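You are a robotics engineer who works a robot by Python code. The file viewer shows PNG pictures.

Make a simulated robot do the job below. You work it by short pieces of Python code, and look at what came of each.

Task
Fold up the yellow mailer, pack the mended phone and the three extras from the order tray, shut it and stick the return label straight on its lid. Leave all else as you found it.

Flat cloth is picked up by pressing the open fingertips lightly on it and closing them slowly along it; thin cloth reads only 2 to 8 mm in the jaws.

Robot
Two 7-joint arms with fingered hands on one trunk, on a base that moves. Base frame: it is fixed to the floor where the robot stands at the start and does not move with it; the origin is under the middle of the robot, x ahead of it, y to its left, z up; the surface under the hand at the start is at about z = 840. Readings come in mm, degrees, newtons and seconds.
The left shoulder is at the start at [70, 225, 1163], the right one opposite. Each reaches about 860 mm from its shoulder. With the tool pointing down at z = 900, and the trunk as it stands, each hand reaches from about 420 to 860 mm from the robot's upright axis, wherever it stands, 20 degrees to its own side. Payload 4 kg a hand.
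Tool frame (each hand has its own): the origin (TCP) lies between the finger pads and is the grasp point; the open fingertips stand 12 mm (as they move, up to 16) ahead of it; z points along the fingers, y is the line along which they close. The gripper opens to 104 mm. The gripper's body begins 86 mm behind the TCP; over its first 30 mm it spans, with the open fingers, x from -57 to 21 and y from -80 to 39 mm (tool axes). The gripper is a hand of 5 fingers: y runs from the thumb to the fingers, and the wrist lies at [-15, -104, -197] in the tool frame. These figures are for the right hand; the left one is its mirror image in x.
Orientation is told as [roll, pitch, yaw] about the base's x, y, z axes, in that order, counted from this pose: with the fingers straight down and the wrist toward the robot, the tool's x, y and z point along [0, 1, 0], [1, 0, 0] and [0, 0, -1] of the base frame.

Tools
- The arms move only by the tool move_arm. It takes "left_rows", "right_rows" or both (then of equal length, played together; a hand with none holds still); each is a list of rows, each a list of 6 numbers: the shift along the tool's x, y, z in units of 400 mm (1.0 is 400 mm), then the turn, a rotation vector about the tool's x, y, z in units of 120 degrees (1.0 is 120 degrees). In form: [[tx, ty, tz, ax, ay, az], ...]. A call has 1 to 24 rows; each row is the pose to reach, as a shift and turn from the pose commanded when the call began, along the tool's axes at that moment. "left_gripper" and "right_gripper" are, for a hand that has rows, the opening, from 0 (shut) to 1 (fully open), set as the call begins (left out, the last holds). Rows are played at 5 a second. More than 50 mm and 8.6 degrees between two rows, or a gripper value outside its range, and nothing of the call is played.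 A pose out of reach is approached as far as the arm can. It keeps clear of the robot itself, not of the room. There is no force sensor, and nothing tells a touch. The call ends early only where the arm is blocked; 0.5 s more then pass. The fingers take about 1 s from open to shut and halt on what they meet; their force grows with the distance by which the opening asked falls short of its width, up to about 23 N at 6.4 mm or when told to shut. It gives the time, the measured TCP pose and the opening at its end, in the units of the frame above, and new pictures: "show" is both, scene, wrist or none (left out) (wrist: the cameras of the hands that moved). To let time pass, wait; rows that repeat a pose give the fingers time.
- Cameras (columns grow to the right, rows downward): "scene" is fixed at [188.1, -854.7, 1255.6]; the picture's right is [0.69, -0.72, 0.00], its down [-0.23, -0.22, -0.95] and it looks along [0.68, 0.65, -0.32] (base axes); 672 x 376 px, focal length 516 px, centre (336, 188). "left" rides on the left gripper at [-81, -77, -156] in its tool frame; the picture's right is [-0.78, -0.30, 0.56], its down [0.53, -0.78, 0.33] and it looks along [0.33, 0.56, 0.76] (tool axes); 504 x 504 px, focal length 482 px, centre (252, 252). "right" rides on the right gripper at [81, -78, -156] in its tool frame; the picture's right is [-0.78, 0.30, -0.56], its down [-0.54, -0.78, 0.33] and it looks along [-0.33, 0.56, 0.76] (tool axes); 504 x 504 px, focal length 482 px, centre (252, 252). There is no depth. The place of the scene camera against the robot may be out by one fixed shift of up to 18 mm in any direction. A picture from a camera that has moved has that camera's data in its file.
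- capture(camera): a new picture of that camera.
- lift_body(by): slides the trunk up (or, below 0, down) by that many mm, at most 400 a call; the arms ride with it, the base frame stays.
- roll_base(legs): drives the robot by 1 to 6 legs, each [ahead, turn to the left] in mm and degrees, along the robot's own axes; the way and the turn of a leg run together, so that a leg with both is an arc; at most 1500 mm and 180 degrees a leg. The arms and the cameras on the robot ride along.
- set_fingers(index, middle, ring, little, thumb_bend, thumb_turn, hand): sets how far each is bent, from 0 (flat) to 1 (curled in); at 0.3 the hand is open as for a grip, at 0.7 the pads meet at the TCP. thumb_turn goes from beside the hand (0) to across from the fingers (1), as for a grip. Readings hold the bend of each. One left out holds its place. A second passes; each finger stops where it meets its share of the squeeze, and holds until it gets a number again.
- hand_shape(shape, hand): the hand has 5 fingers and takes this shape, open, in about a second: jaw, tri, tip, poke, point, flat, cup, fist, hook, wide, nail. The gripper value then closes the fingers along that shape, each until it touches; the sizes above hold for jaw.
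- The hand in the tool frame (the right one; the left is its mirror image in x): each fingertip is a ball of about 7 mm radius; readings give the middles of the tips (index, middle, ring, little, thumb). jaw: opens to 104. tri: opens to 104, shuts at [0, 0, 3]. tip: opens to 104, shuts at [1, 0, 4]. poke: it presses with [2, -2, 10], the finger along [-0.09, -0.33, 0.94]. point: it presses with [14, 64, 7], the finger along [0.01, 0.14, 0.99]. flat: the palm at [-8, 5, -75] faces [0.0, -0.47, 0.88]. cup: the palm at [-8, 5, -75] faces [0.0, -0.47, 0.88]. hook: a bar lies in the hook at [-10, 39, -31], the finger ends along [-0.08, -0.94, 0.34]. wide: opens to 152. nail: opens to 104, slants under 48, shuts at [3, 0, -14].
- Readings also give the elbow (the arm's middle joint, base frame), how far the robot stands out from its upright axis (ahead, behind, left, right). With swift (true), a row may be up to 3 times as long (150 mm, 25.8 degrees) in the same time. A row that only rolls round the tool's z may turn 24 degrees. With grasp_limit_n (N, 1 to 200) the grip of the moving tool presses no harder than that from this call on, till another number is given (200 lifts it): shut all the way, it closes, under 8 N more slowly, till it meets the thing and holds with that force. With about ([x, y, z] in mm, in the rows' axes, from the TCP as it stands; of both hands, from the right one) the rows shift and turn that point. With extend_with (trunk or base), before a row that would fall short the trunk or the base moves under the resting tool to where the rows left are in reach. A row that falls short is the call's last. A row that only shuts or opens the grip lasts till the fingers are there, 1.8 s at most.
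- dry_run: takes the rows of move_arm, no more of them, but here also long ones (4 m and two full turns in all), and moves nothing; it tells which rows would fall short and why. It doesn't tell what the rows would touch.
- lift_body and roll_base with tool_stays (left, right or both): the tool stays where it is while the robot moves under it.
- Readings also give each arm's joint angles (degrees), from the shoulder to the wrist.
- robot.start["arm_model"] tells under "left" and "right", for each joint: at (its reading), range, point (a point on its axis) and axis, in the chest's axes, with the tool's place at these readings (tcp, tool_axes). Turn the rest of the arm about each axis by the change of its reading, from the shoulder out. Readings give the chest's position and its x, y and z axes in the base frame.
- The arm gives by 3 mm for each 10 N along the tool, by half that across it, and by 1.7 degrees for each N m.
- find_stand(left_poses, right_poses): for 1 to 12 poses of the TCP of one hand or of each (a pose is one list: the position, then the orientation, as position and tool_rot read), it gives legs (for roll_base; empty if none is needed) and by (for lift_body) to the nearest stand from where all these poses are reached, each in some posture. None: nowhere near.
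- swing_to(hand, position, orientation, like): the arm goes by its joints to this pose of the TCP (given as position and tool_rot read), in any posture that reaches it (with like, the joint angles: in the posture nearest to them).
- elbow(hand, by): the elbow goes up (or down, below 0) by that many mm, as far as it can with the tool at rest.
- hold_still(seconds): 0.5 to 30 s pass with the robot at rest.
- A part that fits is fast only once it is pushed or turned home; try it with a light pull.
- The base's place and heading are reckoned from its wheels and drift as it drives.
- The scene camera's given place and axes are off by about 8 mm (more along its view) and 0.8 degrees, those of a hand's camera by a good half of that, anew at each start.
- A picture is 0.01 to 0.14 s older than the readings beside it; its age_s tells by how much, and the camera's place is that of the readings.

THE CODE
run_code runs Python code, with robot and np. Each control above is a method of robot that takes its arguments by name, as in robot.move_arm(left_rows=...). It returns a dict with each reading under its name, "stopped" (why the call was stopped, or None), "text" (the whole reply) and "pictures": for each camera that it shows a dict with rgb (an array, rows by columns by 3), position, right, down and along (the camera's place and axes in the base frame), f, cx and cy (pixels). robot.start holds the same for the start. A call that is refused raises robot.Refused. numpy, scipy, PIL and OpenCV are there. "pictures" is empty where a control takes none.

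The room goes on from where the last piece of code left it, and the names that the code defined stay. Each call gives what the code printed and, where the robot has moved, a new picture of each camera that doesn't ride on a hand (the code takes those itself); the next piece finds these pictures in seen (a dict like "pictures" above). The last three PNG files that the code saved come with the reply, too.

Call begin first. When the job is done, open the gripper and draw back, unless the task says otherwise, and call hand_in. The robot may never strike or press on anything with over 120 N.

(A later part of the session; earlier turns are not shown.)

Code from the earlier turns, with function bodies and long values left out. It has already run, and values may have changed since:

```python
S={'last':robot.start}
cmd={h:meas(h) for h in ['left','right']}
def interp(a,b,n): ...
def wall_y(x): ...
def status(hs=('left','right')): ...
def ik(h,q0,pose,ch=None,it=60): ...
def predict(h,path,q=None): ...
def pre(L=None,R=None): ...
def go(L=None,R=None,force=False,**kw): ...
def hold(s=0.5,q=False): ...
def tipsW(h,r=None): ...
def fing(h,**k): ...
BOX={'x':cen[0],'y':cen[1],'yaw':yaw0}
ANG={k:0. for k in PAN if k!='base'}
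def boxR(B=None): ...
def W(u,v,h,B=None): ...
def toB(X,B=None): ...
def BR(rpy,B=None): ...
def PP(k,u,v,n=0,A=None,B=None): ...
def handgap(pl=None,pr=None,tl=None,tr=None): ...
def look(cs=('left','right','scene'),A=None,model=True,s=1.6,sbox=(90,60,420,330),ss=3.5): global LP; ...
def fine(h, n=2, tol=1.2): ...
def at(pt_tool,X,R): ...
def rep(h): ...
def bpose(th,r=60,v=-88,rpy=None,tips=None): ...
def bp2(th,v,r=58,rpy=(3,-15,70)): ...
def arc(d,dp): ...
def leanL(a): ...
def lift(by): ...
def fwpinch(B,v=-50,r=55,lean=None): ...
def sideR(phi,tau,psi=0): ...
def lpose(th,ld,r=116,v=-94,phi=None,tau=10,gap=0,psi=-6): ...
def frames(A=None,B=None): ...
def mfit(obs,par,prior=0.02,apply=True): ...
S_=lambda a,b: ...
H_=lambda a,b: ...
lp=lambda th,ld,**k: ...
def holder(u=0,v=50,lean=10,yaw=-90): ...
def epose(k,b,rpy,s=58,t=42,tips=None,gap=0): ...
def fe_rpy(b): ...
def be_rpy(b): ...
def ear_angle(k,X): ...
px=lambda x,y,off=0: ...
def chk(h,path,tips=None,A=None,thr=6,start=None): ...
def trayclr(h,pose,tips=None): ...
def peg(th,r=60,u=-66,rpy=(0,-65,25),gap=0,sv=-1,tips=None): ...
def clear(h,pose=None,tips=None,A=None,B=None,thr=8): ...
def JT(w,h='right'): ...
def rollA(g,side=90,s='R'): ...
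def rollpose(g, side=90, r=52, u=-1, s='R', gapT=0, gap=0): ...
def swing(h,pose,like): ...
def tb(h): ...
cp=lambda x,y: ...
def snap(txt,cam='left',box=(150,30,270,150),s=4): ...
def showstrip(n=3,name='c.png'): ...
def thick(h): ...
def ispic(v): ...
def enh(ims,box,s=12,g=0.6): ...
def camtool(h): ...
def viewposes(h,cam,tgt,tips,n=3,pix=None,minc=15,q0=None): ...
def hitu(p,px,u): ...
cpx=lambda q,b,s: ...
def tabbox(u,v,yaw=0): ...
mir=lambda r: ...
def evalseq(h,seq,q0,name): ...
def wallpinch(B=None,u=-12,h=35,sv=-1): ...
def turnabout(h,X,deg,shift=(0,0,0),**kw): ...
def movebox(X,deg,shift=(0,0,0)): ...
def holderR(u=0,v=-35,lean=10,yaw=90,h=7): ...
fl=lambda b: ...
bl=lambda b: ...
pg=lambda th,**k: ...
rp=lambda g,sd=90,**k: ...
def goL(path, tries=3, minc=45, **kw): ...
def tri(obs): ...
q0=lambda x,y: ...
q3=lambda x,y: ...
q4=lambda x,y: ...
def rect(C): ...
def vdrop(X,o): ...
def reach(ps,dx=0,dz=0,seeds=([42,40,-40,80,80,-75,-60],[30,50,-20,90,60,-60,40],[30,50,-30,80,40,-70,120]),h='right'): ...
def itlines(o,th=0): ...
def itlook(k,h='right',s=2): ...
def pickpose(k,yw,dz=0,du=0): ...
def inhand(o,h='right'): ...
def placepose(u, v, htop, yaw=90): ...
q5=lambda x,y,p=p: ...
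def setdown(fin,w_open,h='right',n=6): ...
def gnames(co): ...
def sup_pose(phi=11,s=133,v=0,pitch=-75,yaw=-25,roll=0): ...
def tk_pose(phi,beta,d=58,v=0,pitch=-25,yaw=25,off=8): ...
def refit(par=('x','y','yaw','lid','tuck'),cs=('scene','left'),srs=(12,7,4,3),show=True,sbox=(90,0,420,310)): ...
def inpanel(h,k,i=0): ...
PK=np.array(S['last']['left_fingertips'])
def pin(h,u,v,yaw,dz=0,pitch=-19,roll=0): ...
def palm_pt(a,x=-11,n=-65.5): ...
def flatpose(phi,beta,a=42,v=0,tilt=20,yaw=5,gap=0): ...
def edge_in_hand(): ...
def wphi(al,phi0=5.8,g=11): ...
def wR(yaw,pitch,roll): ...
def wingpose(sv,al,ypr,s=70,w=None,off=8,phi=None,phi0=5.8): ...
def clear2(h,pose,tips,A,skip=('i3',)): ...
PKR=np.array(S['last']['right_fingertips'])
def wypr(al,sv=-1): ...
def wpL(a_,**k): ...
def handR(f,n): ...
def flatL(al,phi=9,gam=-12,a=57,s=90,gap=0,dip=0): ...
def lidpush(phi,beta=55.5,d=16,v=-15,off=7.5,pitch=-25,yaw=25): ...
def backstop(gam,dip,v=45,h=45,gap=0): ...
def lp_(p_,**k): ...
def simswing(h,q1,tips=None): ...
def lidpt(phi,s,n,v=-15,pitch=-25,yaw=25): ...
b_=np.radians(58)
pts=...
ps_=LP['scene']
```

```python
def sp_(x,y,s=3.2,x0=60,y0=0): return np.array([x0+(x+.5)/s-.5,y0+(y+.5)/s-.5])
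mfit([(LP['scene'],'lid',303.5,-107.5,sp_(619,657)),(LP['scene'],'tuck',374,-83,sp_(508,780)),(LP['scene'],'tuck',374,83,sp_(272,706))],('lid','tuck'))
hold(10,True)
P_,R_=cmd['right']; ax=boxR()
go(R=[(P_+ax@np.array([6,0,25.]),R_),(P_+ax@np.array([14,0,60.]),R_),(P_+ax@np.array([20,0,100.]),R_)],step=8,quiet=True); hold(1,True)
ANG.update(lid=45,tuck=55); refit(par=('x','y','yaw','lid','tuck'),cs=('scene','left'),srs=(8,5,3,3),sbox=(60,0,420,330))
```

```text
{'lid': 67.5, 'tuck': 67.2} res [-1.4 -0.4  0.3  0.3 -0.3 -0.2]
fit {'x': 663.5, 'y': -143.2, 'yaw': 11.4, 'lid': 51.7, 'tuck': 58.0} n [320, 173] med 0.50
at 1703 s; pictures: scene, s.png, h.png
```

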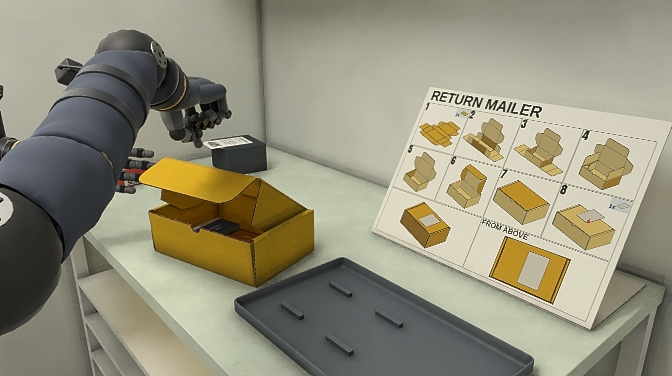

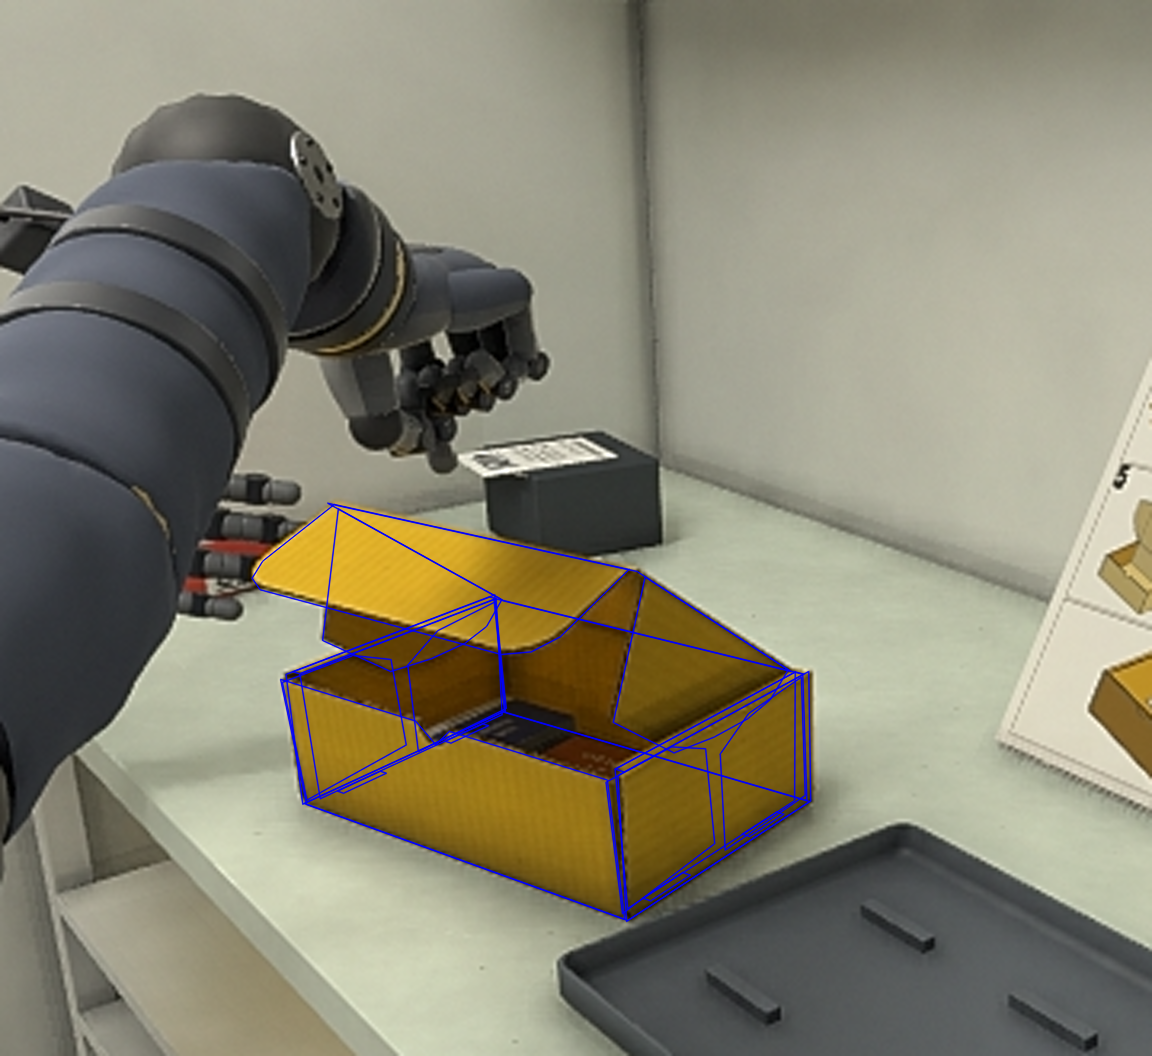

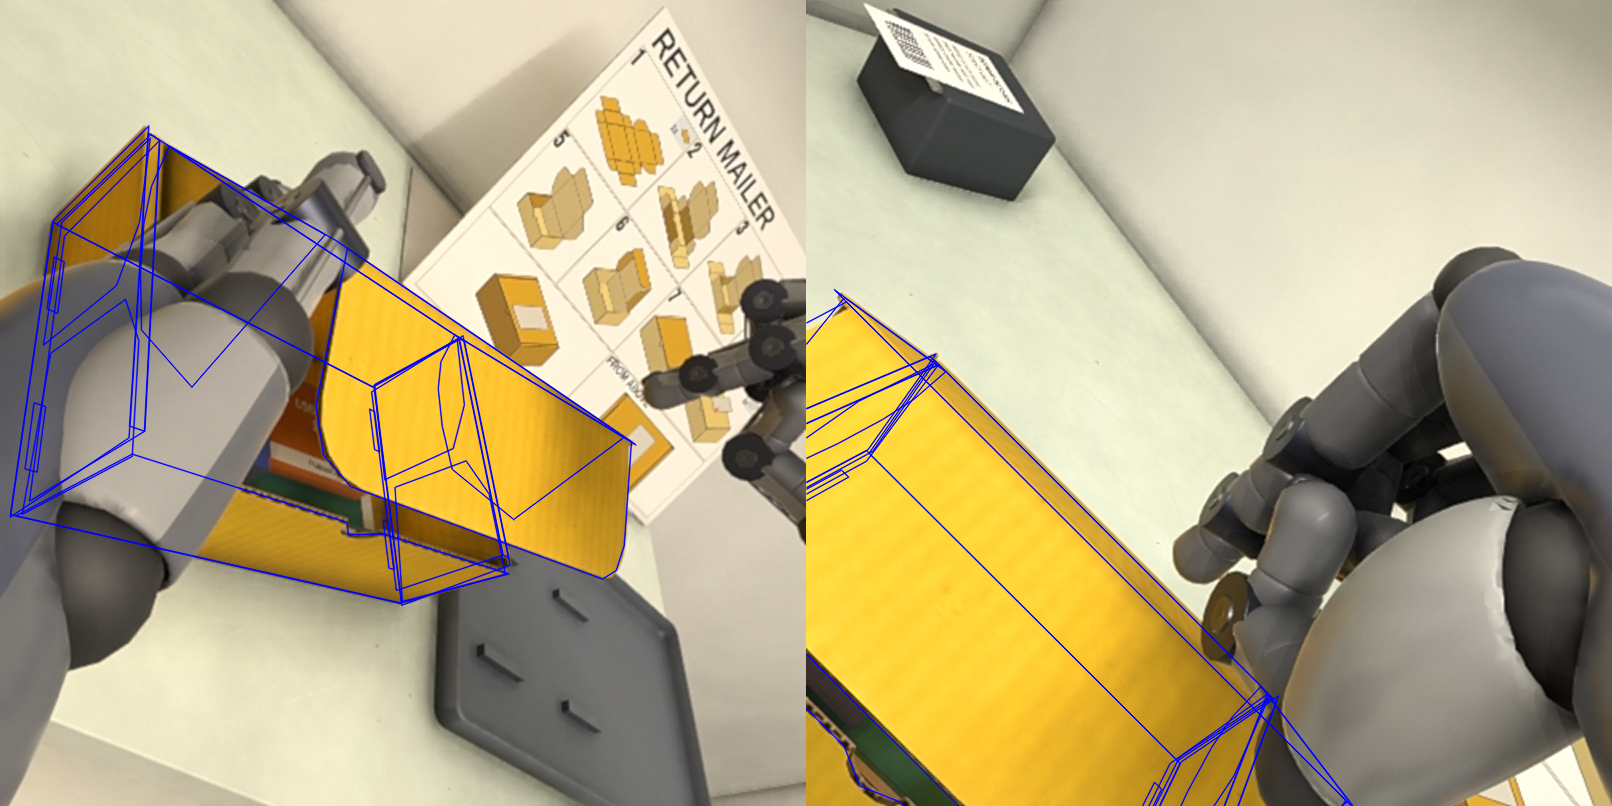

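```python
goL((cmd['left'][0]+[10,70,0],None),minc=50)
a0=lidpt(51.7,128,-22,v=-22,pitch=-20); pth=[(a0[0]+[0,0,25],a0[1]),a0]
print(chk('right',pth,thr=15)); go(R=pth,quiet=True); fine('right')
go(R=[lidpt(p_,128,-6.5,v=-22,pitch=-20) for p_ in (51.7,58,64,70,74)],step=6,quiet=True); rep('right')
go(R=(cmd['right'][0]+[-60,8,0],None),step=5); rep('right')
BOX.update(x=604,y=-143,yaw=4); ANG.update(lid=72)
look(sbox=(60,0,420,330),ss=3.2)
```

```text
left pos [ 511.4    0.  1015.8] rpy [-84.6  10.7  14.4] w 0.1 err [ 1.1  3.2 -2. ] 0.3° J [  0  25 -30 127  19 -33 100]
  elbows [136. 356. 939.] [ 246. -495. 1105.] wallclr 87 chest [  50.   -2. 1242.] t 1704.4
{'hand': (204, 'i3', 'i2'), 'lid': ('i3', 14.5)}
right tips box [[-43.4, -21.6, 117.2], [-62.3, -25.6, 157.6]] tool [2.0, 1.2, 3.7] [6.4, -2.8, -40.7] lag [3.2 1.8 2. ]
right pos [ 562.7 -167.8  962.2] rpy [  0.  -19.9  36.4] w 0.1 err [1.3 2.  0.4] 0.1° J [ 27  57 -40 121  47 -42  17]
  elbows [140. 354. 938.] [ 218. -496. 1079.] wallclr 88 chest [  49.   -0. 1242.] t 1712.8
right tips box [[-102.4, -1.3, 115.6], [-121.4, -5.3, 156.0]] tool [2.0, 1.2, 3.7] [6.4, -2.8, -40.7] lag [1.3 2.  0.4]
at 1713 s; pictures: scene, s.png, h.png
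```

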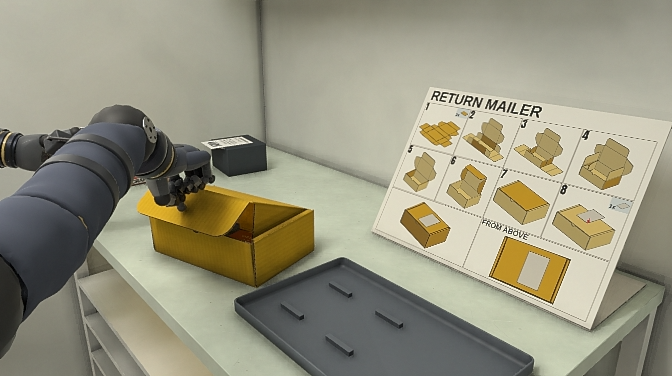

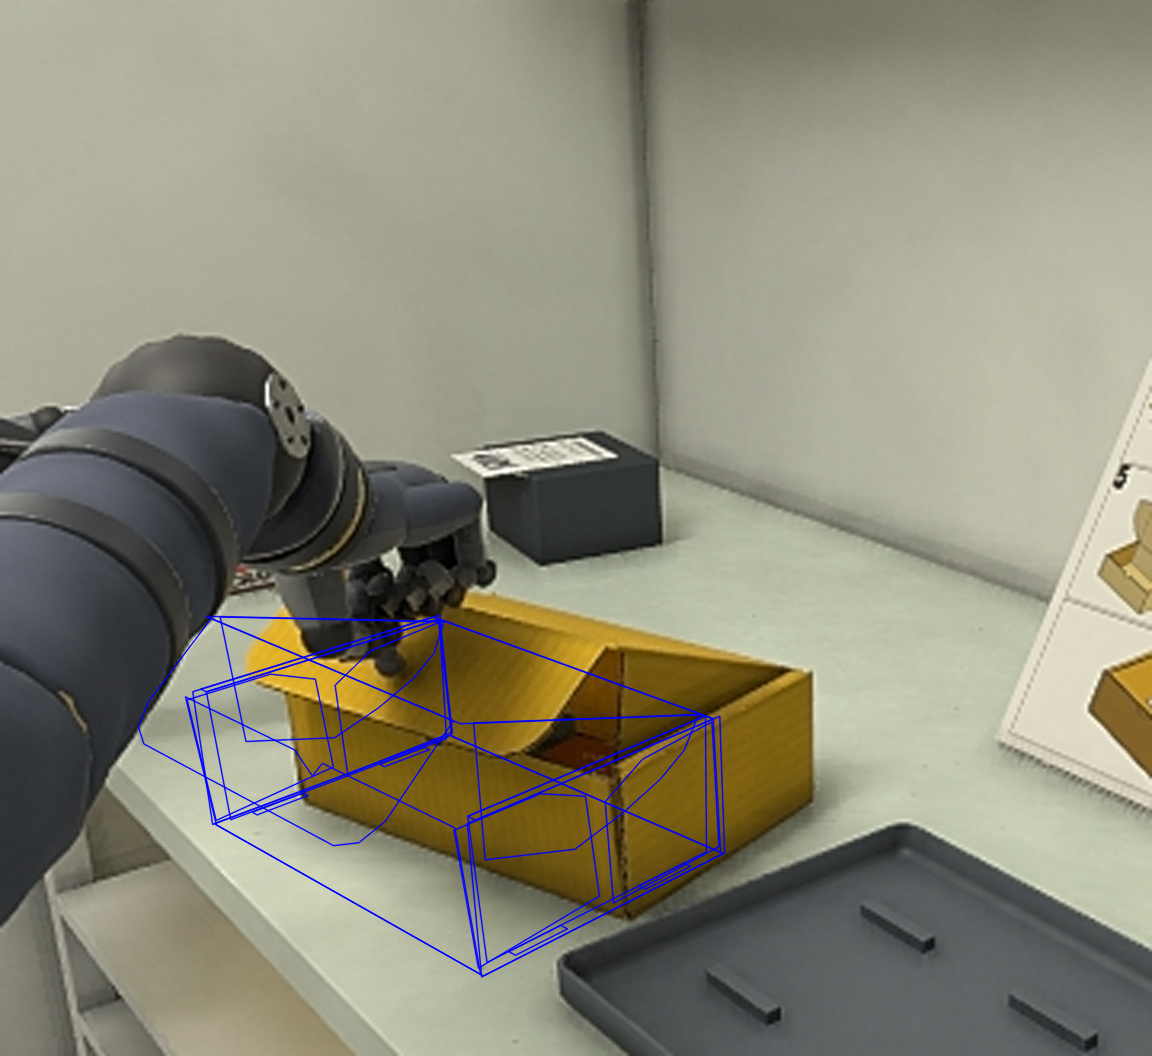

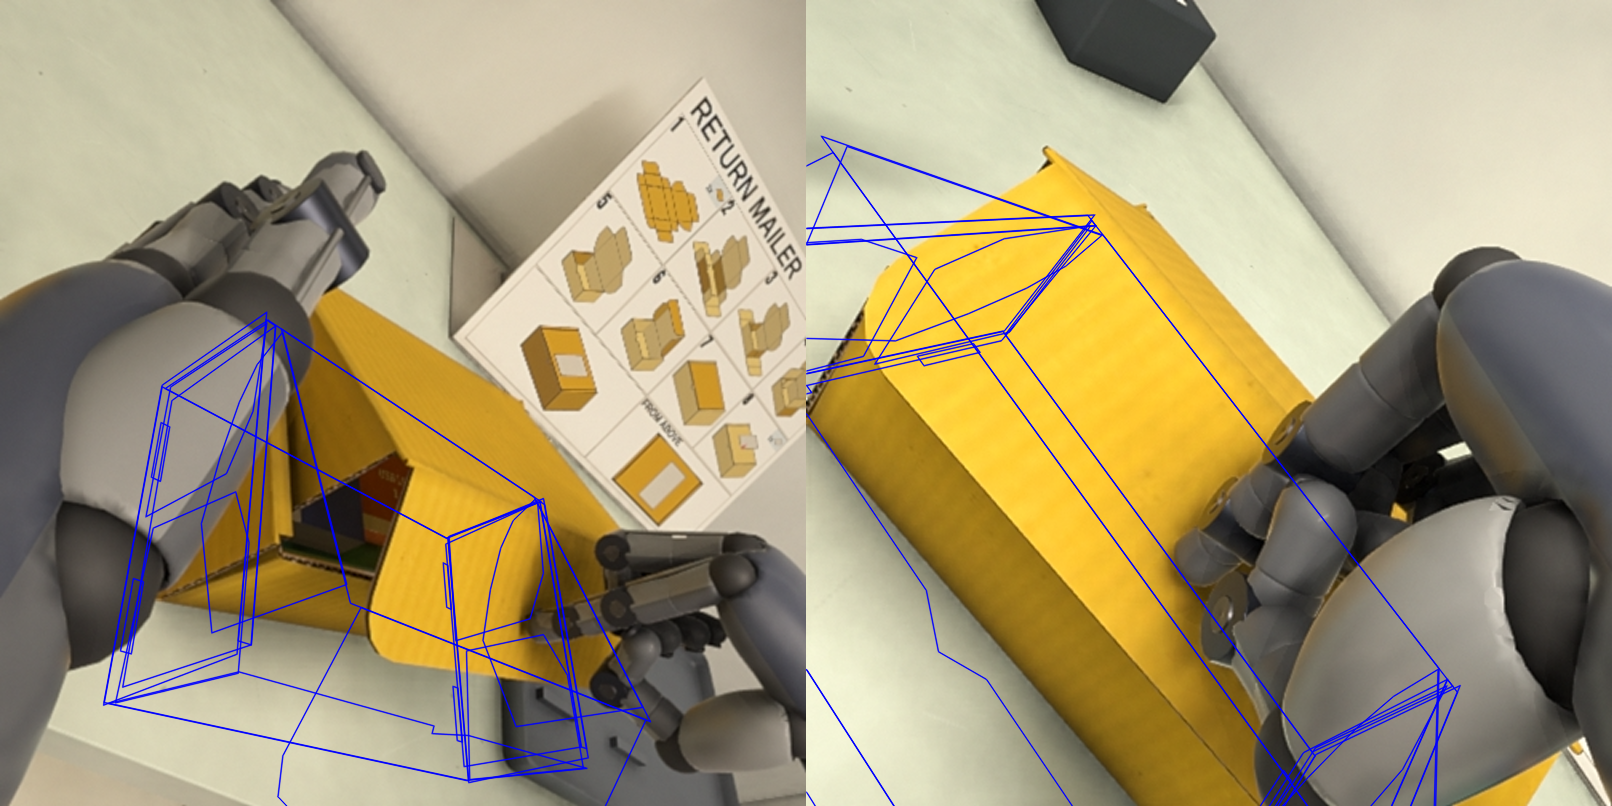

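```python
P_,R_=cmd['right']
go(R=[(P_+np.array([-6,0,25.]),R_),(P_+np.array([-6,0,70.]),R_)],step=10,quiet=True); hold(1,True)
BOX.update(x=663.5,y=-143.2,yaw=11.4); ANG.update(lid=55,tuck=57); refit(par=('x','y','yaw','lid','tuck'),cs=('scene','left'),srs=(8,5,3,3),sbox=(60,0,420,330))
print(S['last']['text'][-1500:]); print([k for k in S['last'] if k not in('text','pictures')]); print(robot.start['text'][:1500])
```

```text
fit {'x': 663.2, 'y': -144.9, 'yaw': 11.5, 'lid': 56.2, 'tuck': 59.5} n [348, 200] med 0.50
clock: 1715.9
left_position: [511.0, -1.7, 1017.2]
left_tool_rot: [-84.6, 10.6, 14.4]
left_gripper_width: 0.1
left_shape: flat
left_bend: [0.0, 0.0, 0.0, 0.01, 0.7, 0.0]
left_fingertips: [[-11.6, 95.2, -25.7], [10.8, 105.9, -20.2], [33.4, 98.0, -23.9], [55.3, 75.3, -35.6], [-40.5, 57.1, -46.8]]
left_joint angles: [0.3, 25.2, -30.1, 127.0, 18.9, -32.9, 99.9]
left_elbow: [139.8, 359.7, 942.7]
right_position: [557.6, -167.3, 1032.4]
right_tool_rot: [0.0, -19.9, 36.6]
right_gripper_width: 0.1
right_shape: poke
right_bend: [0.71, 0.93, 0.95, 0.96, 1.0, 1.0]
right_fingertips: [[2.0, 1.2, 3.7], [-9.6, -3.0, -46.9], [-24.9, -6.8, -55.0], [-36.9, -8.8, -60.9], [6.4, -2.8, -40.7]]
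right_joint angles: [35.5, 59.7, -38.2, 126.5, 53.8, -50.5, 19.7]
right_elbow: [232.8, -504.9, 1107.9]
trunk travel left (down, up): [-736.0, 204.0]
robot x, y, heading: [47.6, 0.4, -0.3]
stands out: [567.0, 270.0, 431.0, 583.0]
chest position: [49.4, -0.2, 1242.6]
chest axes: [[1.0, -0.004, -0.0001], [0.004, 1.0, 0.0001], [0.0001, -0.0001, 1.0]]
['stopped', 'clock', 'left_position', 'left_tool_rot', 'left_gripper_width', 'left_shape', 'left_bend', 'left_fingertips', 'left_joint angles', 'left_elbow', 'right_position', 'right_tool_rot', 'right_gripper_width', 'right_shape', 'right_bend', 'right_fingertips', 'right_joint angles', 'right_elbow', 'trunk travel left (down, up)', 'robot x, y, heading', 'stands out', 'chest position', 'chest axes']
clock: 0.0
left_position: [493.8, 184.5, 1035.4]
left_tool_rot: [0.0, 0.1, 0.0]
left_gripper_width: 103.7
left_shape: jaw
left_bend: [0.3, 0.3, 0.3, 0.3, 0.3, 0.97]
left_fingertips: [[-5.8, 58.8, 2.6], [11.1, 59.1, 4.0], [27.5, 59.7, -0.4], [43.3, 57.3, -19.3], [0.0, -58.9, 1.1]]
left_joint angles: [54.9, 35.8, -32.0, 125.8, 44.6, -115.1, 49.7]
left_elbow: [304.1, 409.9, 1020.8]
right_position: [529.4, -304.8, 1105.0]
right_tool_rot: [0.0, 0.1, 0.0]
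right_gripper_width: 103.4
right_shape: jaw
right_bend: [0.3, 0.3, 0.3, 0.3, 0.3, 0.97]
right_fingertips: [[6.1, 58.2, 3.7], [-10.5, 58.6, 4.1], [-27.7, 59.1, 0.0], [-42.9, 56.7, -19.1], [0.3, -58.9, 2.6]]
right_joint angles: [73.0, 59.2, -41.1, 111.7, -113.2, 98.1, -140.5]
right_elbow: [247.3, -500.3, 1124.4]
trunk travel left (down, up): [-658.0, 282.0]
robot x, y, heading: [0.9, -0.2, 0.0]
stands out: [605.0, 270.0, 487.0, 582.0]
chest position: [0.0, -0.4, 1163.6]
chest axes: [[1.0, 0.0, -0.0002], [0.0, 1.0, 0.0], [0.0002, 0.0, 1.0]]
at 1716 s; pictures: scene, s.png, h.png
```

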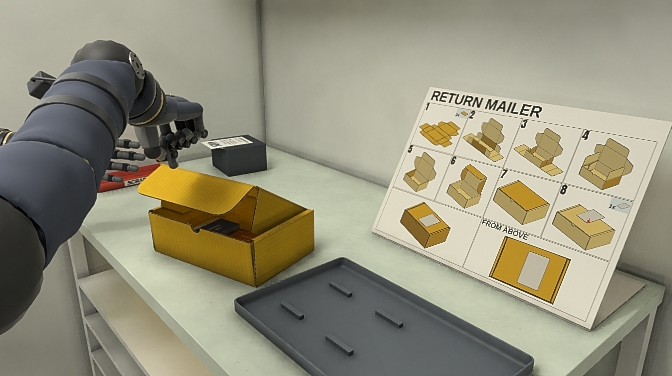

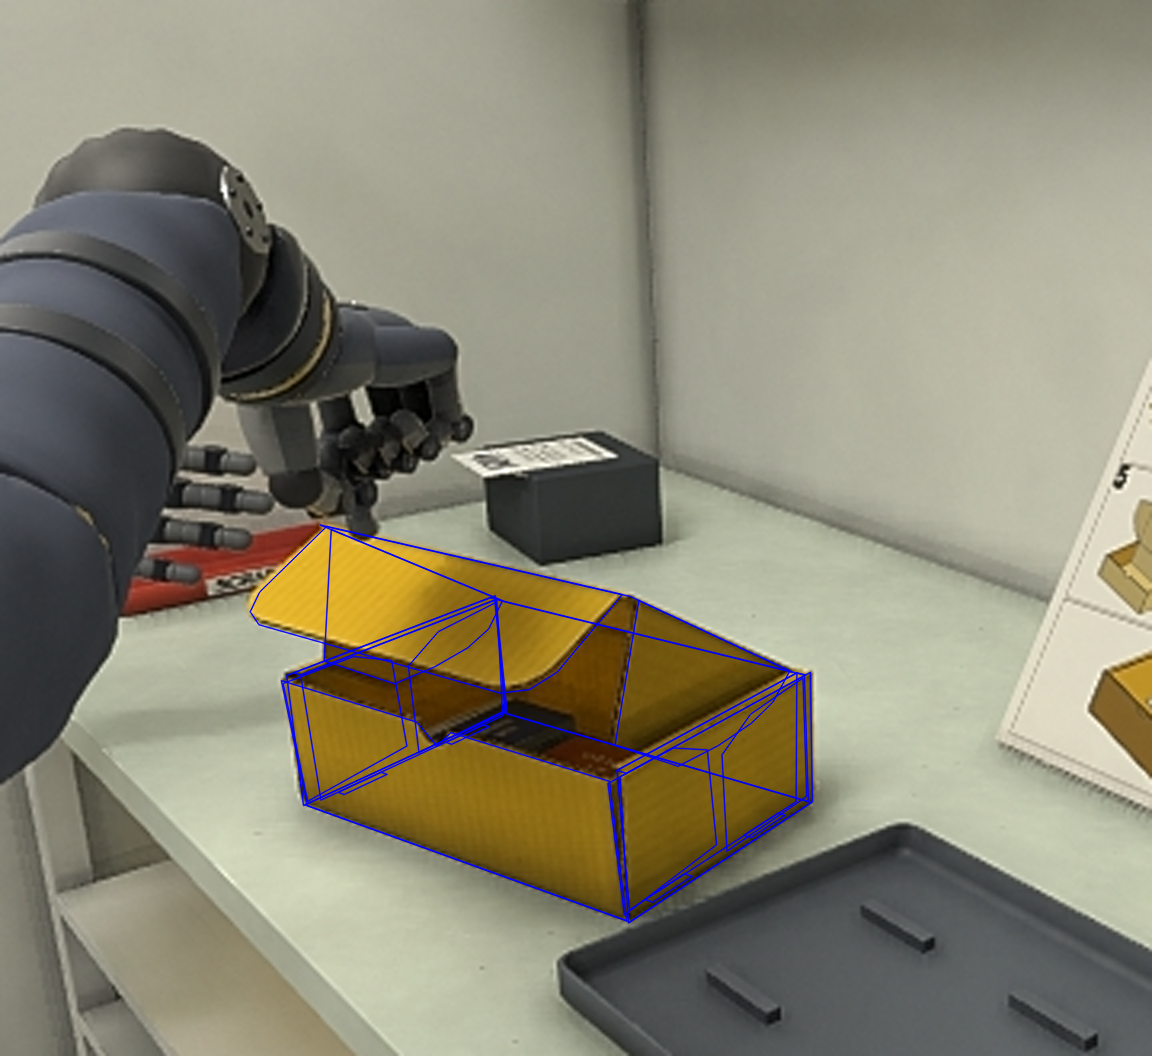

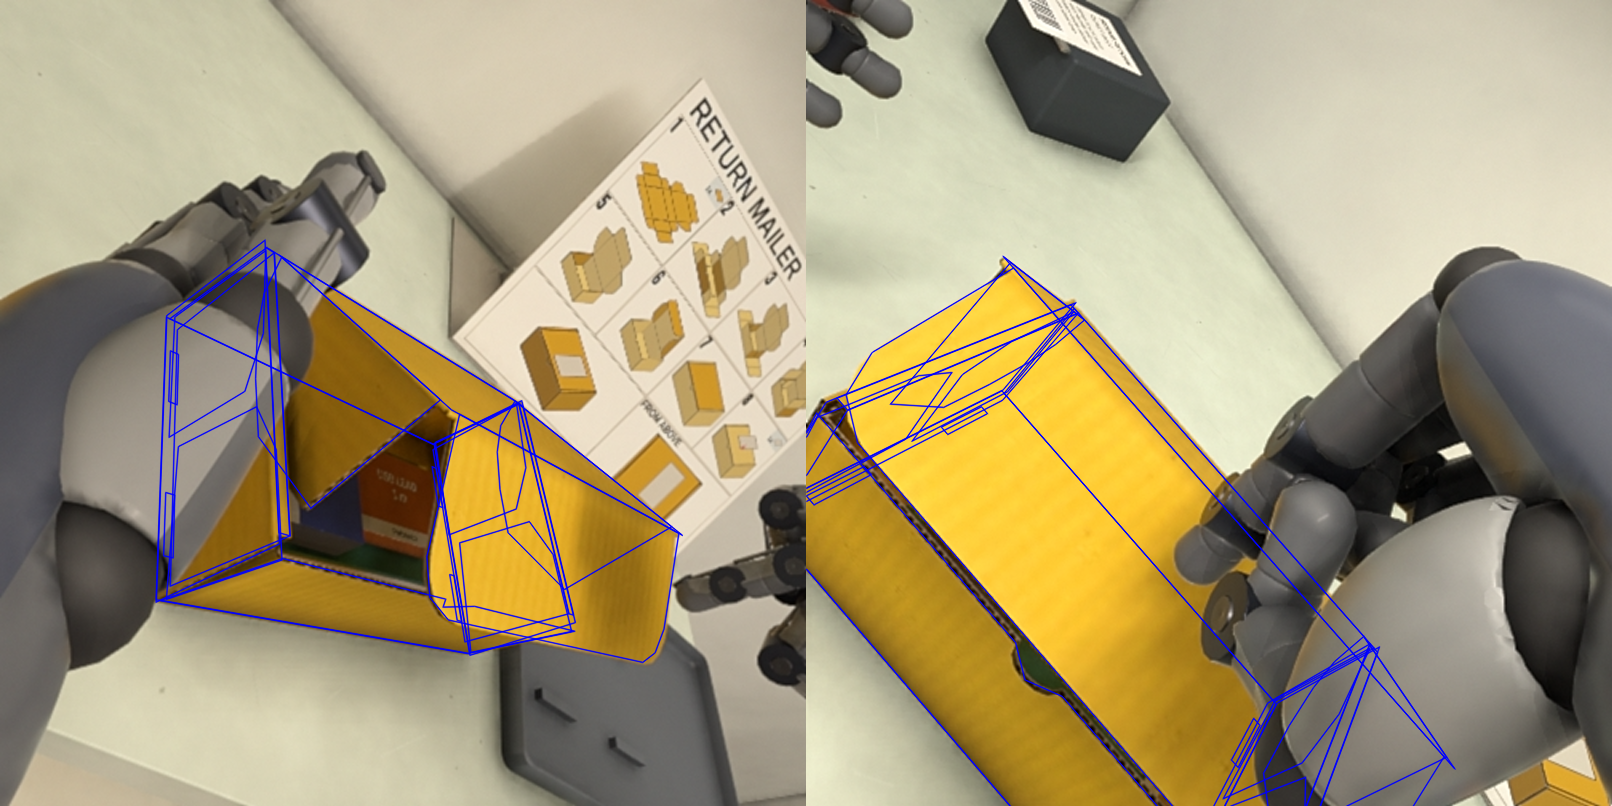

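```python
out=[]; seedL=[45,15,-30,70,70,-55,-30]
for v_ in (40,75):
 for yaw in (-30,-45,-60,-75,-90):
  for pitch in (-10,-25,-40,-55):
    for roll in (-60,-30,0,30):
        ps=at(PK[0],W(84.5,v_,58),wR(yaw,pitch,roll)); q,e,el,wr=ik('left',seedL,ps)
        if e>1 or q[3]<20: continue
        cm=clear2('left',ps,PK,{'lid':55}); ld=ps[1].T@boxR()[:,0]
        out.append((cm,v_,(yaw,pitch,roll),q.round(),ld.round(2),round(wall_y(el[0])-el[1]-75)))
out.sort(key=lambda o:-o[0][0])
for o in out[:16]: print(o)
```

```text
((2.7, 'lid', np.str_('t2')), 75, (-75, -10, 0), array([ 57.,   0., -42.,  45.,  65., -57., -44.]), array([0.97, 0.25, 0.04]), 204)
((1.6, 'lid', np.str_('t2')), 40, (-75, -10, 0), array([ 61.,  -6., -42.,  36.,  65., -54., -46.]), array([0.97, 0.25, 0.04]), 239)
((0.8, 'lid', np.str_('t2')), 75, (-45, -10, 30), array([ 56.,   2., -44.,  51.,  59., -55., -40.]), array([0.96, 0.25, 0.12]), 199)
((0.2, 'lid', np.str_('t2')), 40, (-45, -10, 30), array([ 59.,  -4., -44.,  42.,  59., -52., -41.]), array([0.96, 0.25, 0.12]), 232)
((-0.7, 'lid', np.str_('t2')), 75, (-90, -10, -30), array([ 54.,   2., -42.,  52.,  54., -55., -21.]), array([0.87, 0.5 , 0.  ]), 199)
((-0.8, 'lid', np.str_('t2')), 40, (-90, -10, -30), array([ 57.,  -4., -43.,  44.,  53., -52., -22.]), array([0.87, 0.5 , 0.  ]), 230)
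((-1.5, 'back', np.str_('i2')), 75, (-60, -10, 30), array([ 62.,  -3., -41.,  34.,  72., -62., -66.]), array([ 1.  , -0.01,  0.09]), 221)
((-2.5, 'sideL', np.str_('t2')), 75, (-90, -25, 0), array([ 61.,  -3., -30.,  24.,  87., -63., -84.]), array([1., 0., 0.]), 220)
((-3.0, 'spL', np.str_('t2')), 75, (-90, -25, -30), array([ 47.,   4., -34.,  54.,  67., -47., -33.]), array([0.87, 0.5 , 0.  ]), 187)
((-3.5, 'spL', np.str_('t2')), 75, (-60, -25, 30), array([ 52.,   3., -36.,  48.,  78., -54., -74.]), array([ 0.98, -0.04,  0.21]), 191)
((-3.6, 'lid', np.str_('t2')), 40, (-60, -10, 0), array([ 55.,  -3., -44.,  50.,  47., -50., -18.]), array([0.87, 0.49, 0.09]), 224)
((-3.6, 'lid', np.str_('t2')), 75, (-60, -10, 0), array([ 52.,   3., -43.,  57.,  48., -53., -18.]), array([0.87, 0.49, 0.09]), 194)
((-4.6, 'lid', np.str_('t2')), 40, (-30, -10, 30), array([ 55.,  -3., -46.,  52.,  40., -51., -14.]), array([0.86, 0.49, 0.15]), 226)
((-4.6, 'lid', np.str_('t2')), 75, (-30, -10, 30), array([ 52.,   2., -45.,  60.,  41., -53., -14.]), array([0.86, 0.49, 0.15]), 195)
((-4.7, 'spL', np.str_('t2')), 75, (-45, -25, 30), array([ 46.,   6., -40.,  63.,  59., -43., -47.]), array([0.93, 0.2 , 0.3 ]), 176)
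((-4.8, 'lid', np.str_('t2')), 40, (-90, -10, -60), array([ 52.,  -6., -41.,  54.,  21., -57.,  23.]), array([0.5 , 0.87, 0.  ]), 246)
at 1716 s; pictures: none, as the robot has not moved
```

```python
fing('left',index=0.38,middle=0.38,ring=0.38,little=0.38); hold(0.5,True); CLW=np.array(S['last']['left_fingertips']); print(CLW)
def claw(gap=0,v=20,h=55,pitch=0,yaw=-3): return at(CLW[1],W(84.5+gap,v,h),BR([0,pitch,yaw]))
def tkin(phi,beta,d=46,v=0,off=7.5,yaw=15):
    return at(PKR[0],PP('tuck',303.5+d,v,-off,{'lid':phi,'tuck':beta}),BR([0,np.interp(phi+beta,[115,170],[-40,-62]),yaw]))
for pitch,yaw in ((0,-3),(-8,-3),(-8,-20),(0,-20)):
    ps=claw(pitch=pitch,yaw=yaw); q,e,el,wr=ik('left',[50,0,-40,50,20,-55,20],ps)
    print(pitch,yaw,q.round(),round(e,1),el.round(),clear('left',ps,CLW,thr=25),[handgap(ps,tkin(*a_),CLW,PKR) for a_ in ((56,60),(59,99),(72,98))],toB(ps[0]+CLW@ps[1].T).round().tolist())
TP_=((56,59.5),(56,75),(57,90),(59,100),(63,101),(68,100),(72,98))
o=predict('right',interp(cmd['right'],tkin(56,59.5),8)+[tkin(*a_) for a_ in TP_])
for a_,x_ in zip(TP_,o[8:]): print(a_,x_[0].round(),round(x_[1],1),x_[3].round(),clear2('right',tkin(*a_),PKR,{'lid':a_[0],'tuck':a_[1]}),toB(PP('tuck',374,0,-1,{'lid':a_[0],'tuck':a_[1]})).round(1))
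```

```text
[[ -5.9  49.1   3.7]
 [ 11.1  48.6   3.8]
 [ 26.6  48.9   1.1]
 [ 47.3  49.4 -14.7]
 [-40.1  56.5 -46.6]]
0 -3 [ 54. -21. -45.  46.  -5. -77.  57.] 0.1 [ 373.   94. 1075.] {'back': ('i3', 0.9), 'lid': ('l3', 4.8), 'tuck': ('wrist', 7.2)} [(14, 'wrist', 'm1'), (34, 'wrist', 'm1'), (61, 'wrist', 'm1')] [[84.0, 3.0, 55.0], [84.0, 20.0, 55.0], [86.0, 35.0, 58.0], [87.0, 56.0, 74.0], [90.0, -32.0, 105.0]]
-8 -3 [ 49. -19. -48.  52. -14. -75.  61.] 0.0 [ 358.  100. 1050.] {'back': ('i3', 0.9), 'lid': ('wrist', -16.1), 'tuck': ('wrist', -16.1)} [(-10, 'wrist', 'i1'), (13, 'wrist', 'm1'), (40, 'wrist', 'm1')] [[84.0, 3.0, 55.0], [84.0, 20.0, 55.0], [85.0, 35.0, 58.0], [85.0, 56.0, 73.0], [83.0, -31.0, 106.0]]
-8 -20 [ 45. -11. -48.  64.  -3. -68.  43.] 0.0 [ 358.  148. 1026.] {'back': ('i3', -4.1), 'lid': ('wrist', -12.4), 'tuck': ('wrist', -12.4), 'wingL': ('wrist', 7.1)} [(-26, 'cam', 'm1'), (3, 'cam', 'm1'), (41, 'cam', 'm1')] [[79.0, 4.0, 55.0], [84.0, 20.0, 55.0], [90.0, 35.0, 58.0], [95.0, 55.0, 73.0], [68.0, -28.0, 106.0]]
0 -20 [ 51. -13. -46.  58.   5. -73.  40.] 0.0 [ 375.  136. 1052.] {'back': ('i3', -4.1), 'lid': ('i2', 2.2), 'tuck': ('wrist', 11.7)} [(2, 'cam', 'm1'), (29, 'cam', 'm1'), (66, 'cam', 'm1')] [[79.0, 4.0, 55.0], [84.0, 20.0, 55.0], [90.0, 34.0, 58.0], [98.0, 54.0, 74.0], [74.0, -31.0, 105.0]]
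(56, 59.5) [  5.  50. -25. 127.  13. -29.  36.] 0.0 [ 389. -274. 1073.] (15.2, 'tuck', np.str_('i2')) [-115.3    0.   126.8]
(56, 75) [ -0.  45. -22. 123.   6. -19.  36.] 0.0 [ 387. -277. 1038.] (13.3, 'tuck', np.str_('i2')) [-104.8   -0.   111. ]
(57, 90) [ -4.  39. -19. 118.   0.  -8.  34.] 0.0 [ 389. -278. 1001.] (10.8, 'tuck', np.str_('i2')) [-91.2   0.   96. ]
(59, 100) [ -6.  34. -17. 113.  -2.   0.  33.] 0.0 [ 392. -278.  972.] (8.7, 'tuck', np.str_('i2')) [-80.7   0.   84.9]
(63, 101) [ -7.  32. -17. 110.  -4.   5.  32.] 0.0 [ 390. -278.  953.] (7.7, 'tuck', np.str_('i2')) [-79.8   0.   73.7]
(68, 100) [ -8.  30. -16. 107.  -5.  10.  31.] 0.0 [ 388. -279.  934.] (7.0, 'tuck', np.str_('i2')) [-80.1   0.   60.5]
(72, 98) [ -9.  28. -15. 105.  -5.  13.  30.] 0.0 [ 386. -279.  920.] (6.6, 'tuck', np.str_('i2')) [-81.1  -0.   50.1]
at 1718 s; pictures: scene
```

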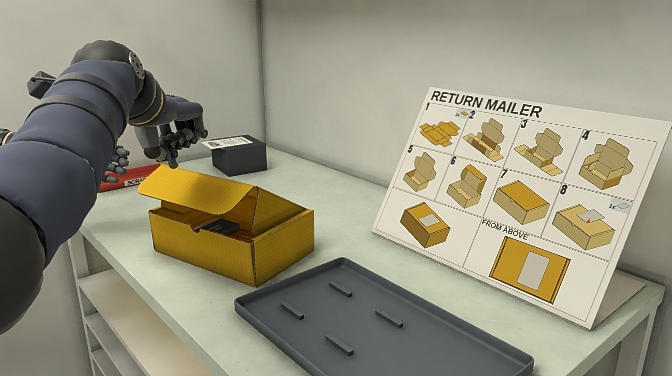

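```python
def claw(gap=0,v=50,h=58,pitch=0,yaw=-35,roll=0): return at(CLW[0],W(84.5+gap,v,h),BR([roll,pitch,yaw]))
def tkin(phi,beta,d=46,v=20,off=7.5,yaw=22):
    return at(PKR[0],PP('tuck',303.5+d,v,-off,{'lid':phi,'tuck':beta}),BR([0,np.interp(phi+beta,[115,170],[-52,-60]),yaw]))
for yaw in (-25,-40,-55):
  for pitch,roll in ((0,0),(6,0),(0,10),(0,-10),(-8,10)):
    ps=claw(pitch=pitch,yaw=yaw,roll=roll); q,e,el,wr=ik('left',[50,0,-40,50,20,-55,20],ps)
    print(yaw,pitch,roll,q.round(),round(e,1),clear2('left',ps,CLW,{'lid':55}),[handgap(ps,tkin(*a_),CLW,PKR)[0] for a_ in ((56,60),(59,99))])
print([clear2('right',tkin(*a_),PKR,{'lid':a_[0],'tuck':a_[1]}) for a_ in TP_])
```

```text
-25 0 0 [ 48.  -4. -45.  69.  11. -75.  32.] 0.0 (7.0, 'lid', np.str_('i2')) [22, 41]
-25 6 0 [ 52.  -6. -44.  63.  15. -78.  29.] 0.0 (8.1, 'back', np.str_('m3')) [37, 55]
-25 0 10 [ 50.  -7. -49.  66.   5. -79.  32.] 0.0 (5.6, 'back', np.str_('i2')) [-5, 15]
-25 0 -10 [ 45.  -2. -40.  71.  18. -70.  31.] 0.0 (7.9, 'back', np.str_('m3')) [52, 68]
-25 -8 10 [ 45.  -5. -51.  72.  -3. -74.  36.] 0.0 (-11.8, 'tuck', np.str_('wrist')) [-16, -2]
-40 0 0 [ 49.  -0. -44.  68.  24. -69.  14.] 0.1 (6.0, 'lid', np.str_('i2')) [51, 66]
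-40 6 0 [ 53.  -3. -43.  62.  26. -74.  12.] 0.1 (7.4, 'back', np.str_('i2')) [55, 71]
-40 0 10 [ 50.  -2. -49.  69.  15. -72.  16.] 0.0 (3.9, 'lid', np.str_('i2')) [20, 36]
-40 0 -10 [ 48.   1. -39.  66.  33. -67.  11.] 0.1 (8.0, 'back', np.str_('i2')) [83, 95]
-40 -8 10 [ 45.   1. -49.  75.  10. -65.  20.] 0.0 (-5.2, 'lid', np.str_('t1')) [20, 30]
-55 0 0 [ 52.   2. -43.  63.  38. -66.  -6.] 0.0 (4.6, 'lid', np.str_('i2')) [86, 96]
-55 6 0 [ 56.  -1. -43.  56.  39. -71.  -7.] 0.0 (5.7, 'lid', np.str_('i2')) [85, 97]
-55 0 10 [ 51.   2. -48.  67.  29. -66.  -2.] 0.0 (1.4, 'lid', np.str_('t3')) [59, 69]
-55 0 -10 [ 53.   1. -39.  56.  48. -66. -11.] 0.1 (7.2, 'back', np.str_('i2')) [116, 125]
-55 -8 10 [ 47.   6. -48.  73.  27. -58.   0.] 0.0 (-0.0, 'lid', np.str_('t3')) [66, 73]
[(17.1, 'tuck', np.str_('i2')), (14.9, 'tuck', np.str_('i2')), (11.7, 'tuck', np.str_('i2')), (8.8, 'tuck', np.str_('i2')), (7.5, 'tuck', np.str_('i2')), (6.4, 'tuck', np.str_('i2')), (5.9, 'tuck', np.str_('i2'))]
at 1718 s; pictures: none, as the robot has not moved
```

```python
fing('left',index=0.38,middle=0.44,ring=0.50,little=0.40); hold(0.5,True); CLW=np.array(S['last']['left_fingertips'])
CK=dict(v=32,h=58,pitch=3,yaw=-28,roll=-8)
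ps=claw(**CK); print(toB(ps[0]+CLW@ps[1].T).round().tolist(),clear2('left',ps,CLW,{'lid':55}))
VP=38
t0=tkin(56.2,59.5,v=VP,off=22); rpth=[(t0[0]+[-15,0,45],t0[1]),t0]
print(chk('right',rpth,thr=15),[handgap(ps,tkin(*a_,v=VP),CLW,PKR) for a_ in ((56,60),(59,99))],handgap(ps,t0,CLW,PKR))
c1=claw(gap=10,**CK); lpth=[(np.array([600,50,1070.]),interp(cmd['left'],c1,2)[0][1]),(c1[0]+[0,30,130],c1[1]),(c1[0]+[0,0,50],c1[1]),c1]
print(chk('left',lpth,CLW,thr=15)); pre(L=lpth)
go(R=rpth,quiet=True); fine('right'); print(chk('left',lpth,CLW,thr=15)); status(['right'])
```

```text
[[85.0, 32.0, 58.0], [85.0, 51.0, 56.0], [87.0, 70.0, 58.0], [110.0, 81.0, 69.0], [81.0, 3.0, 112.0]] (2.3, 'back', np.str_('m3'))
{'hand': (121, 'm3', 'i3'), 'tuck': ('i3', 14.1)} [(39, 'cam', 'm1'), (57, 'cam', 'm1')] (38, 'cam', 'm1')
{'hand': (32, 'cam', 'm1'), 'back': ('i3', 11.3), 'lid': ('i3', 11.9)}
pred left J [ 65.   4. -71.  60.  44. -60.  42.] maxerr 0.0 elbow [ 422.  227. 1107.] minwallclr -3
{'hand': (48, 'cam', 'm1'), 'back': ('i3', 11.3), 'lid': ('i3', 11.9)}
right pos [ 551.8 -134.  1000.6] rpy [ -0.4 -51.7  33.7] w 0.1 err [-1.3 -1.4 -0.4] 0.5° J [ -1  45 -23 125  10 -13  30]
  elbows [139. 356. 941.] [ 130. -454. 1004.] wallclr 86 chest [  49.   -0. 1243.] t 1723.0
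at 1723 s; pictures: scene
```

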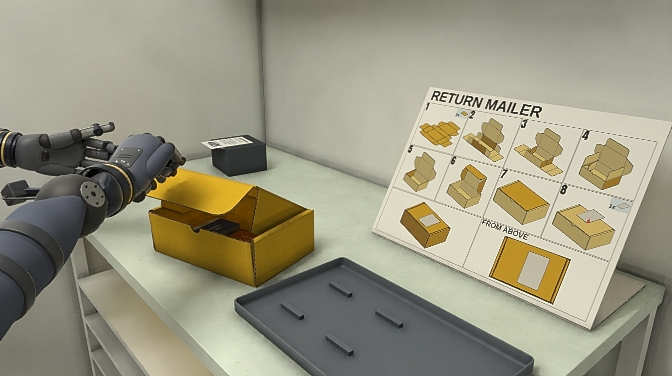

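```python
goL(lpth[:2],minc=55); fine('left'); goL(lpth[2:],step=15,minc=55); fine('left')
print(toB(tipsW('left')).round(1).tolist()); look(sbox=(60,0,420,330),ss=3.2)
```

```text
left pos [ 703.2  -41.6 1038.8] rpy [ -8.4   2.8 -16.8] w 46.4 err [-1.1  3.1  1.9] 0.5° J [ 64   3 -46  72  37 -83  32]
  elbows [ 424.  229. 1110.] [ 133. -454. 1006.] wallclr 186 chest [  49.    0. 1242.] t 1730.2
left pos [703.7 -76.6 906.2] rpy [ -8.    3.4 -16.6] w 46.4 err [-0.6 -1.9 -0.7] 0.4° J [ 55  -2 -51  60  30 -67  32]
  elbows [ 395.  197. 1068.] [ 133. -454. 1006.] wallclr 221 chest [  50.   -0. 1242.] t 1733.6
[[95.9, 32.4, 57.0], [96.9, 51.0, 55.4], [98.2, 70.0, 57.1], [121.1, 81.5, 68.1], [91.9, 3.8, 111.1]]
at 1735 s; pictures: scene, s.png, h.png
```

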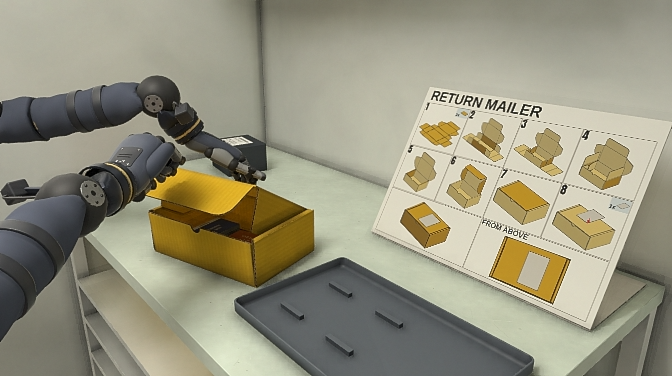

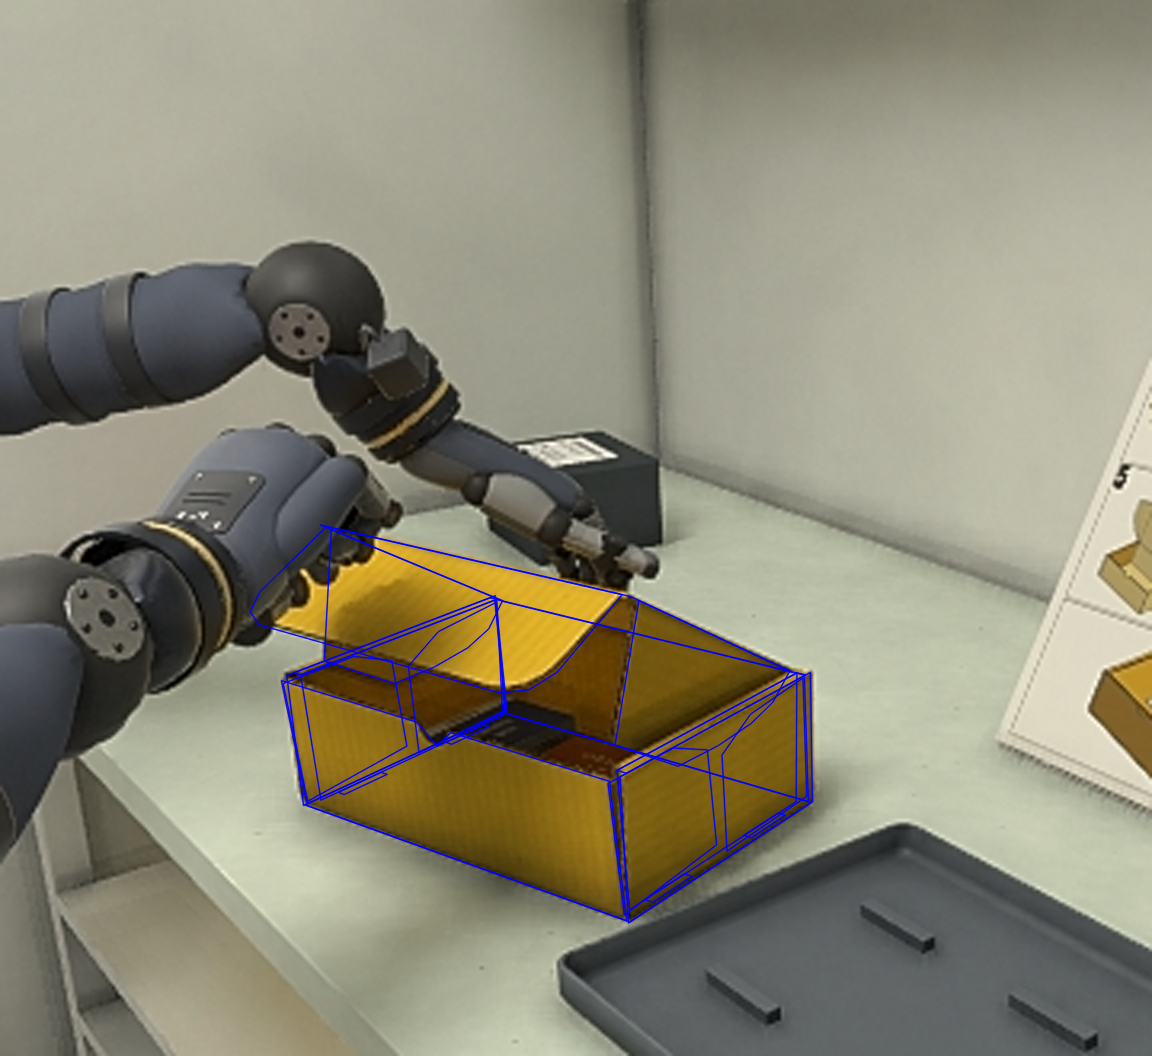

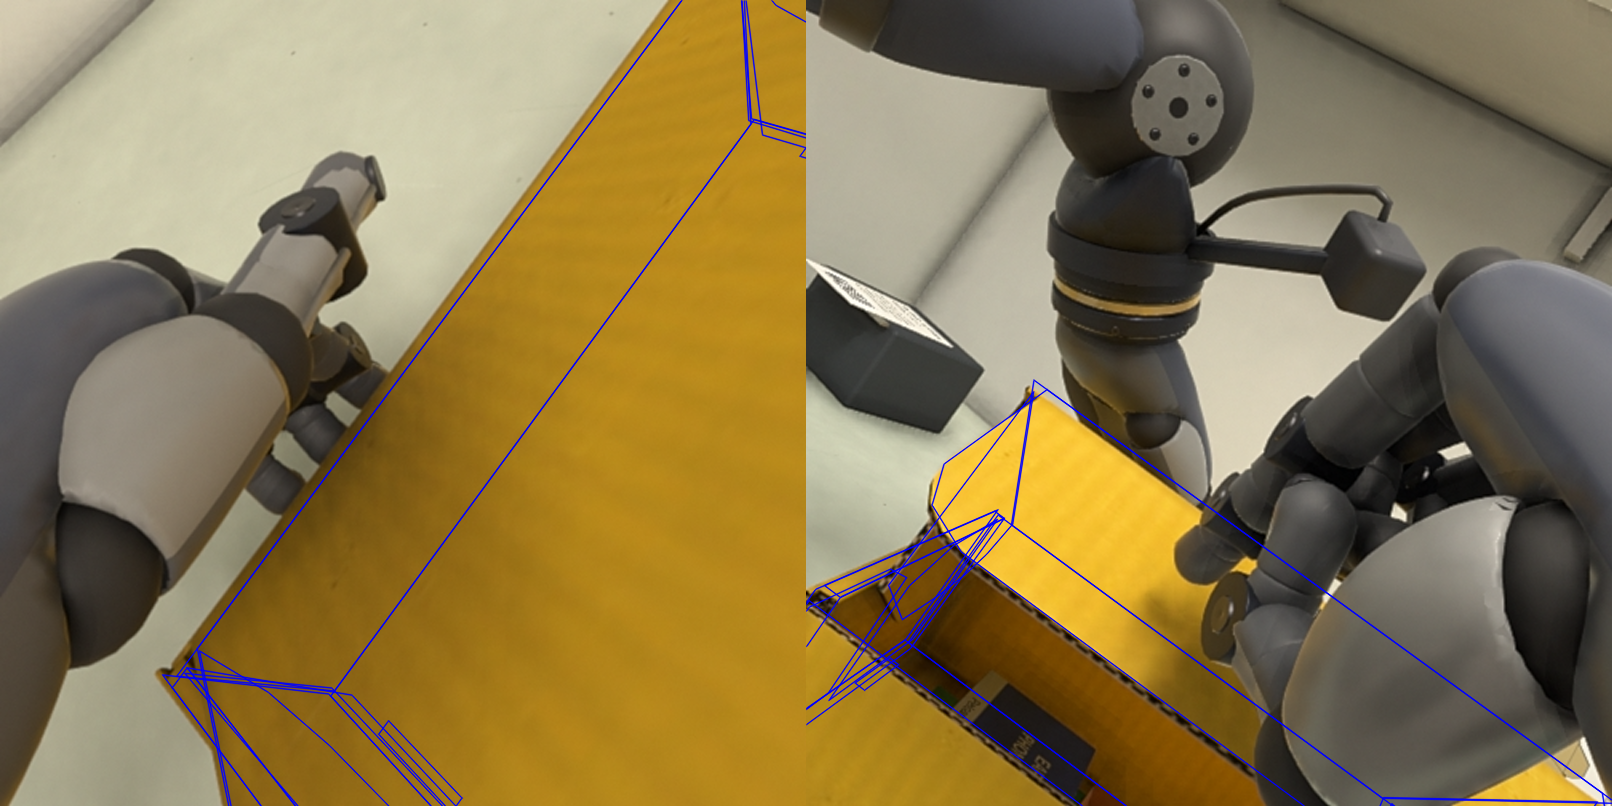

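```python
go(L=(cmd['left'][0]+boxR()@np.array([-11,0,0.]),None),step=4,quiet=True); print(toB(tipsW('left'))[:3].round(1).tolist())
go(R=[tkin(56,59.5,v=VP,off=9,d=47),tkin(56,66,v=VP,d=47),tkin(56,75,v=VP,d=46),tkin(56,85,v=VP,d=45),tkin(56.5,97,v=VP,d=44)],step=6); rep('right'); print(toB(tipsW('left'))[:3].round(1).tolist())
ANG.update(lid=57,tuck=92); look(sbox=(120,130,330,310),ss=5.5)
```

```text
[[85.9, 32.1, 56.3], [86.9, 50.7, 54.7], [88.2, 69.7, 56.4]]
right pos [ 575.2 -126.9  965.4] rpy [  0.2 -57.4  33.5] w 0.1 err [-2.4  0.8  0.7] 0.3° J [  0  38 -25 114   7   0  27]
  elbows [ 393.  201. 1059.] [ 134. -422.  976.] wallclr 217 chest [  49.   -0. 1242.] t 1738.2
right tips box [[-82.4, 38.5, 120.3], [-118.2, 27.6, 141.5]] tool [3.0, -0.6, 2.1] [6.4, -2.8, -40.7] lag [-2.4  0.8  0.7]
[[86.0, 31.6, 57.6], [86.7, 51.1, 55.7], [88.1, 68.2, 57.9]]
at 1738 s; pictures: scene, s.png, h.png
```

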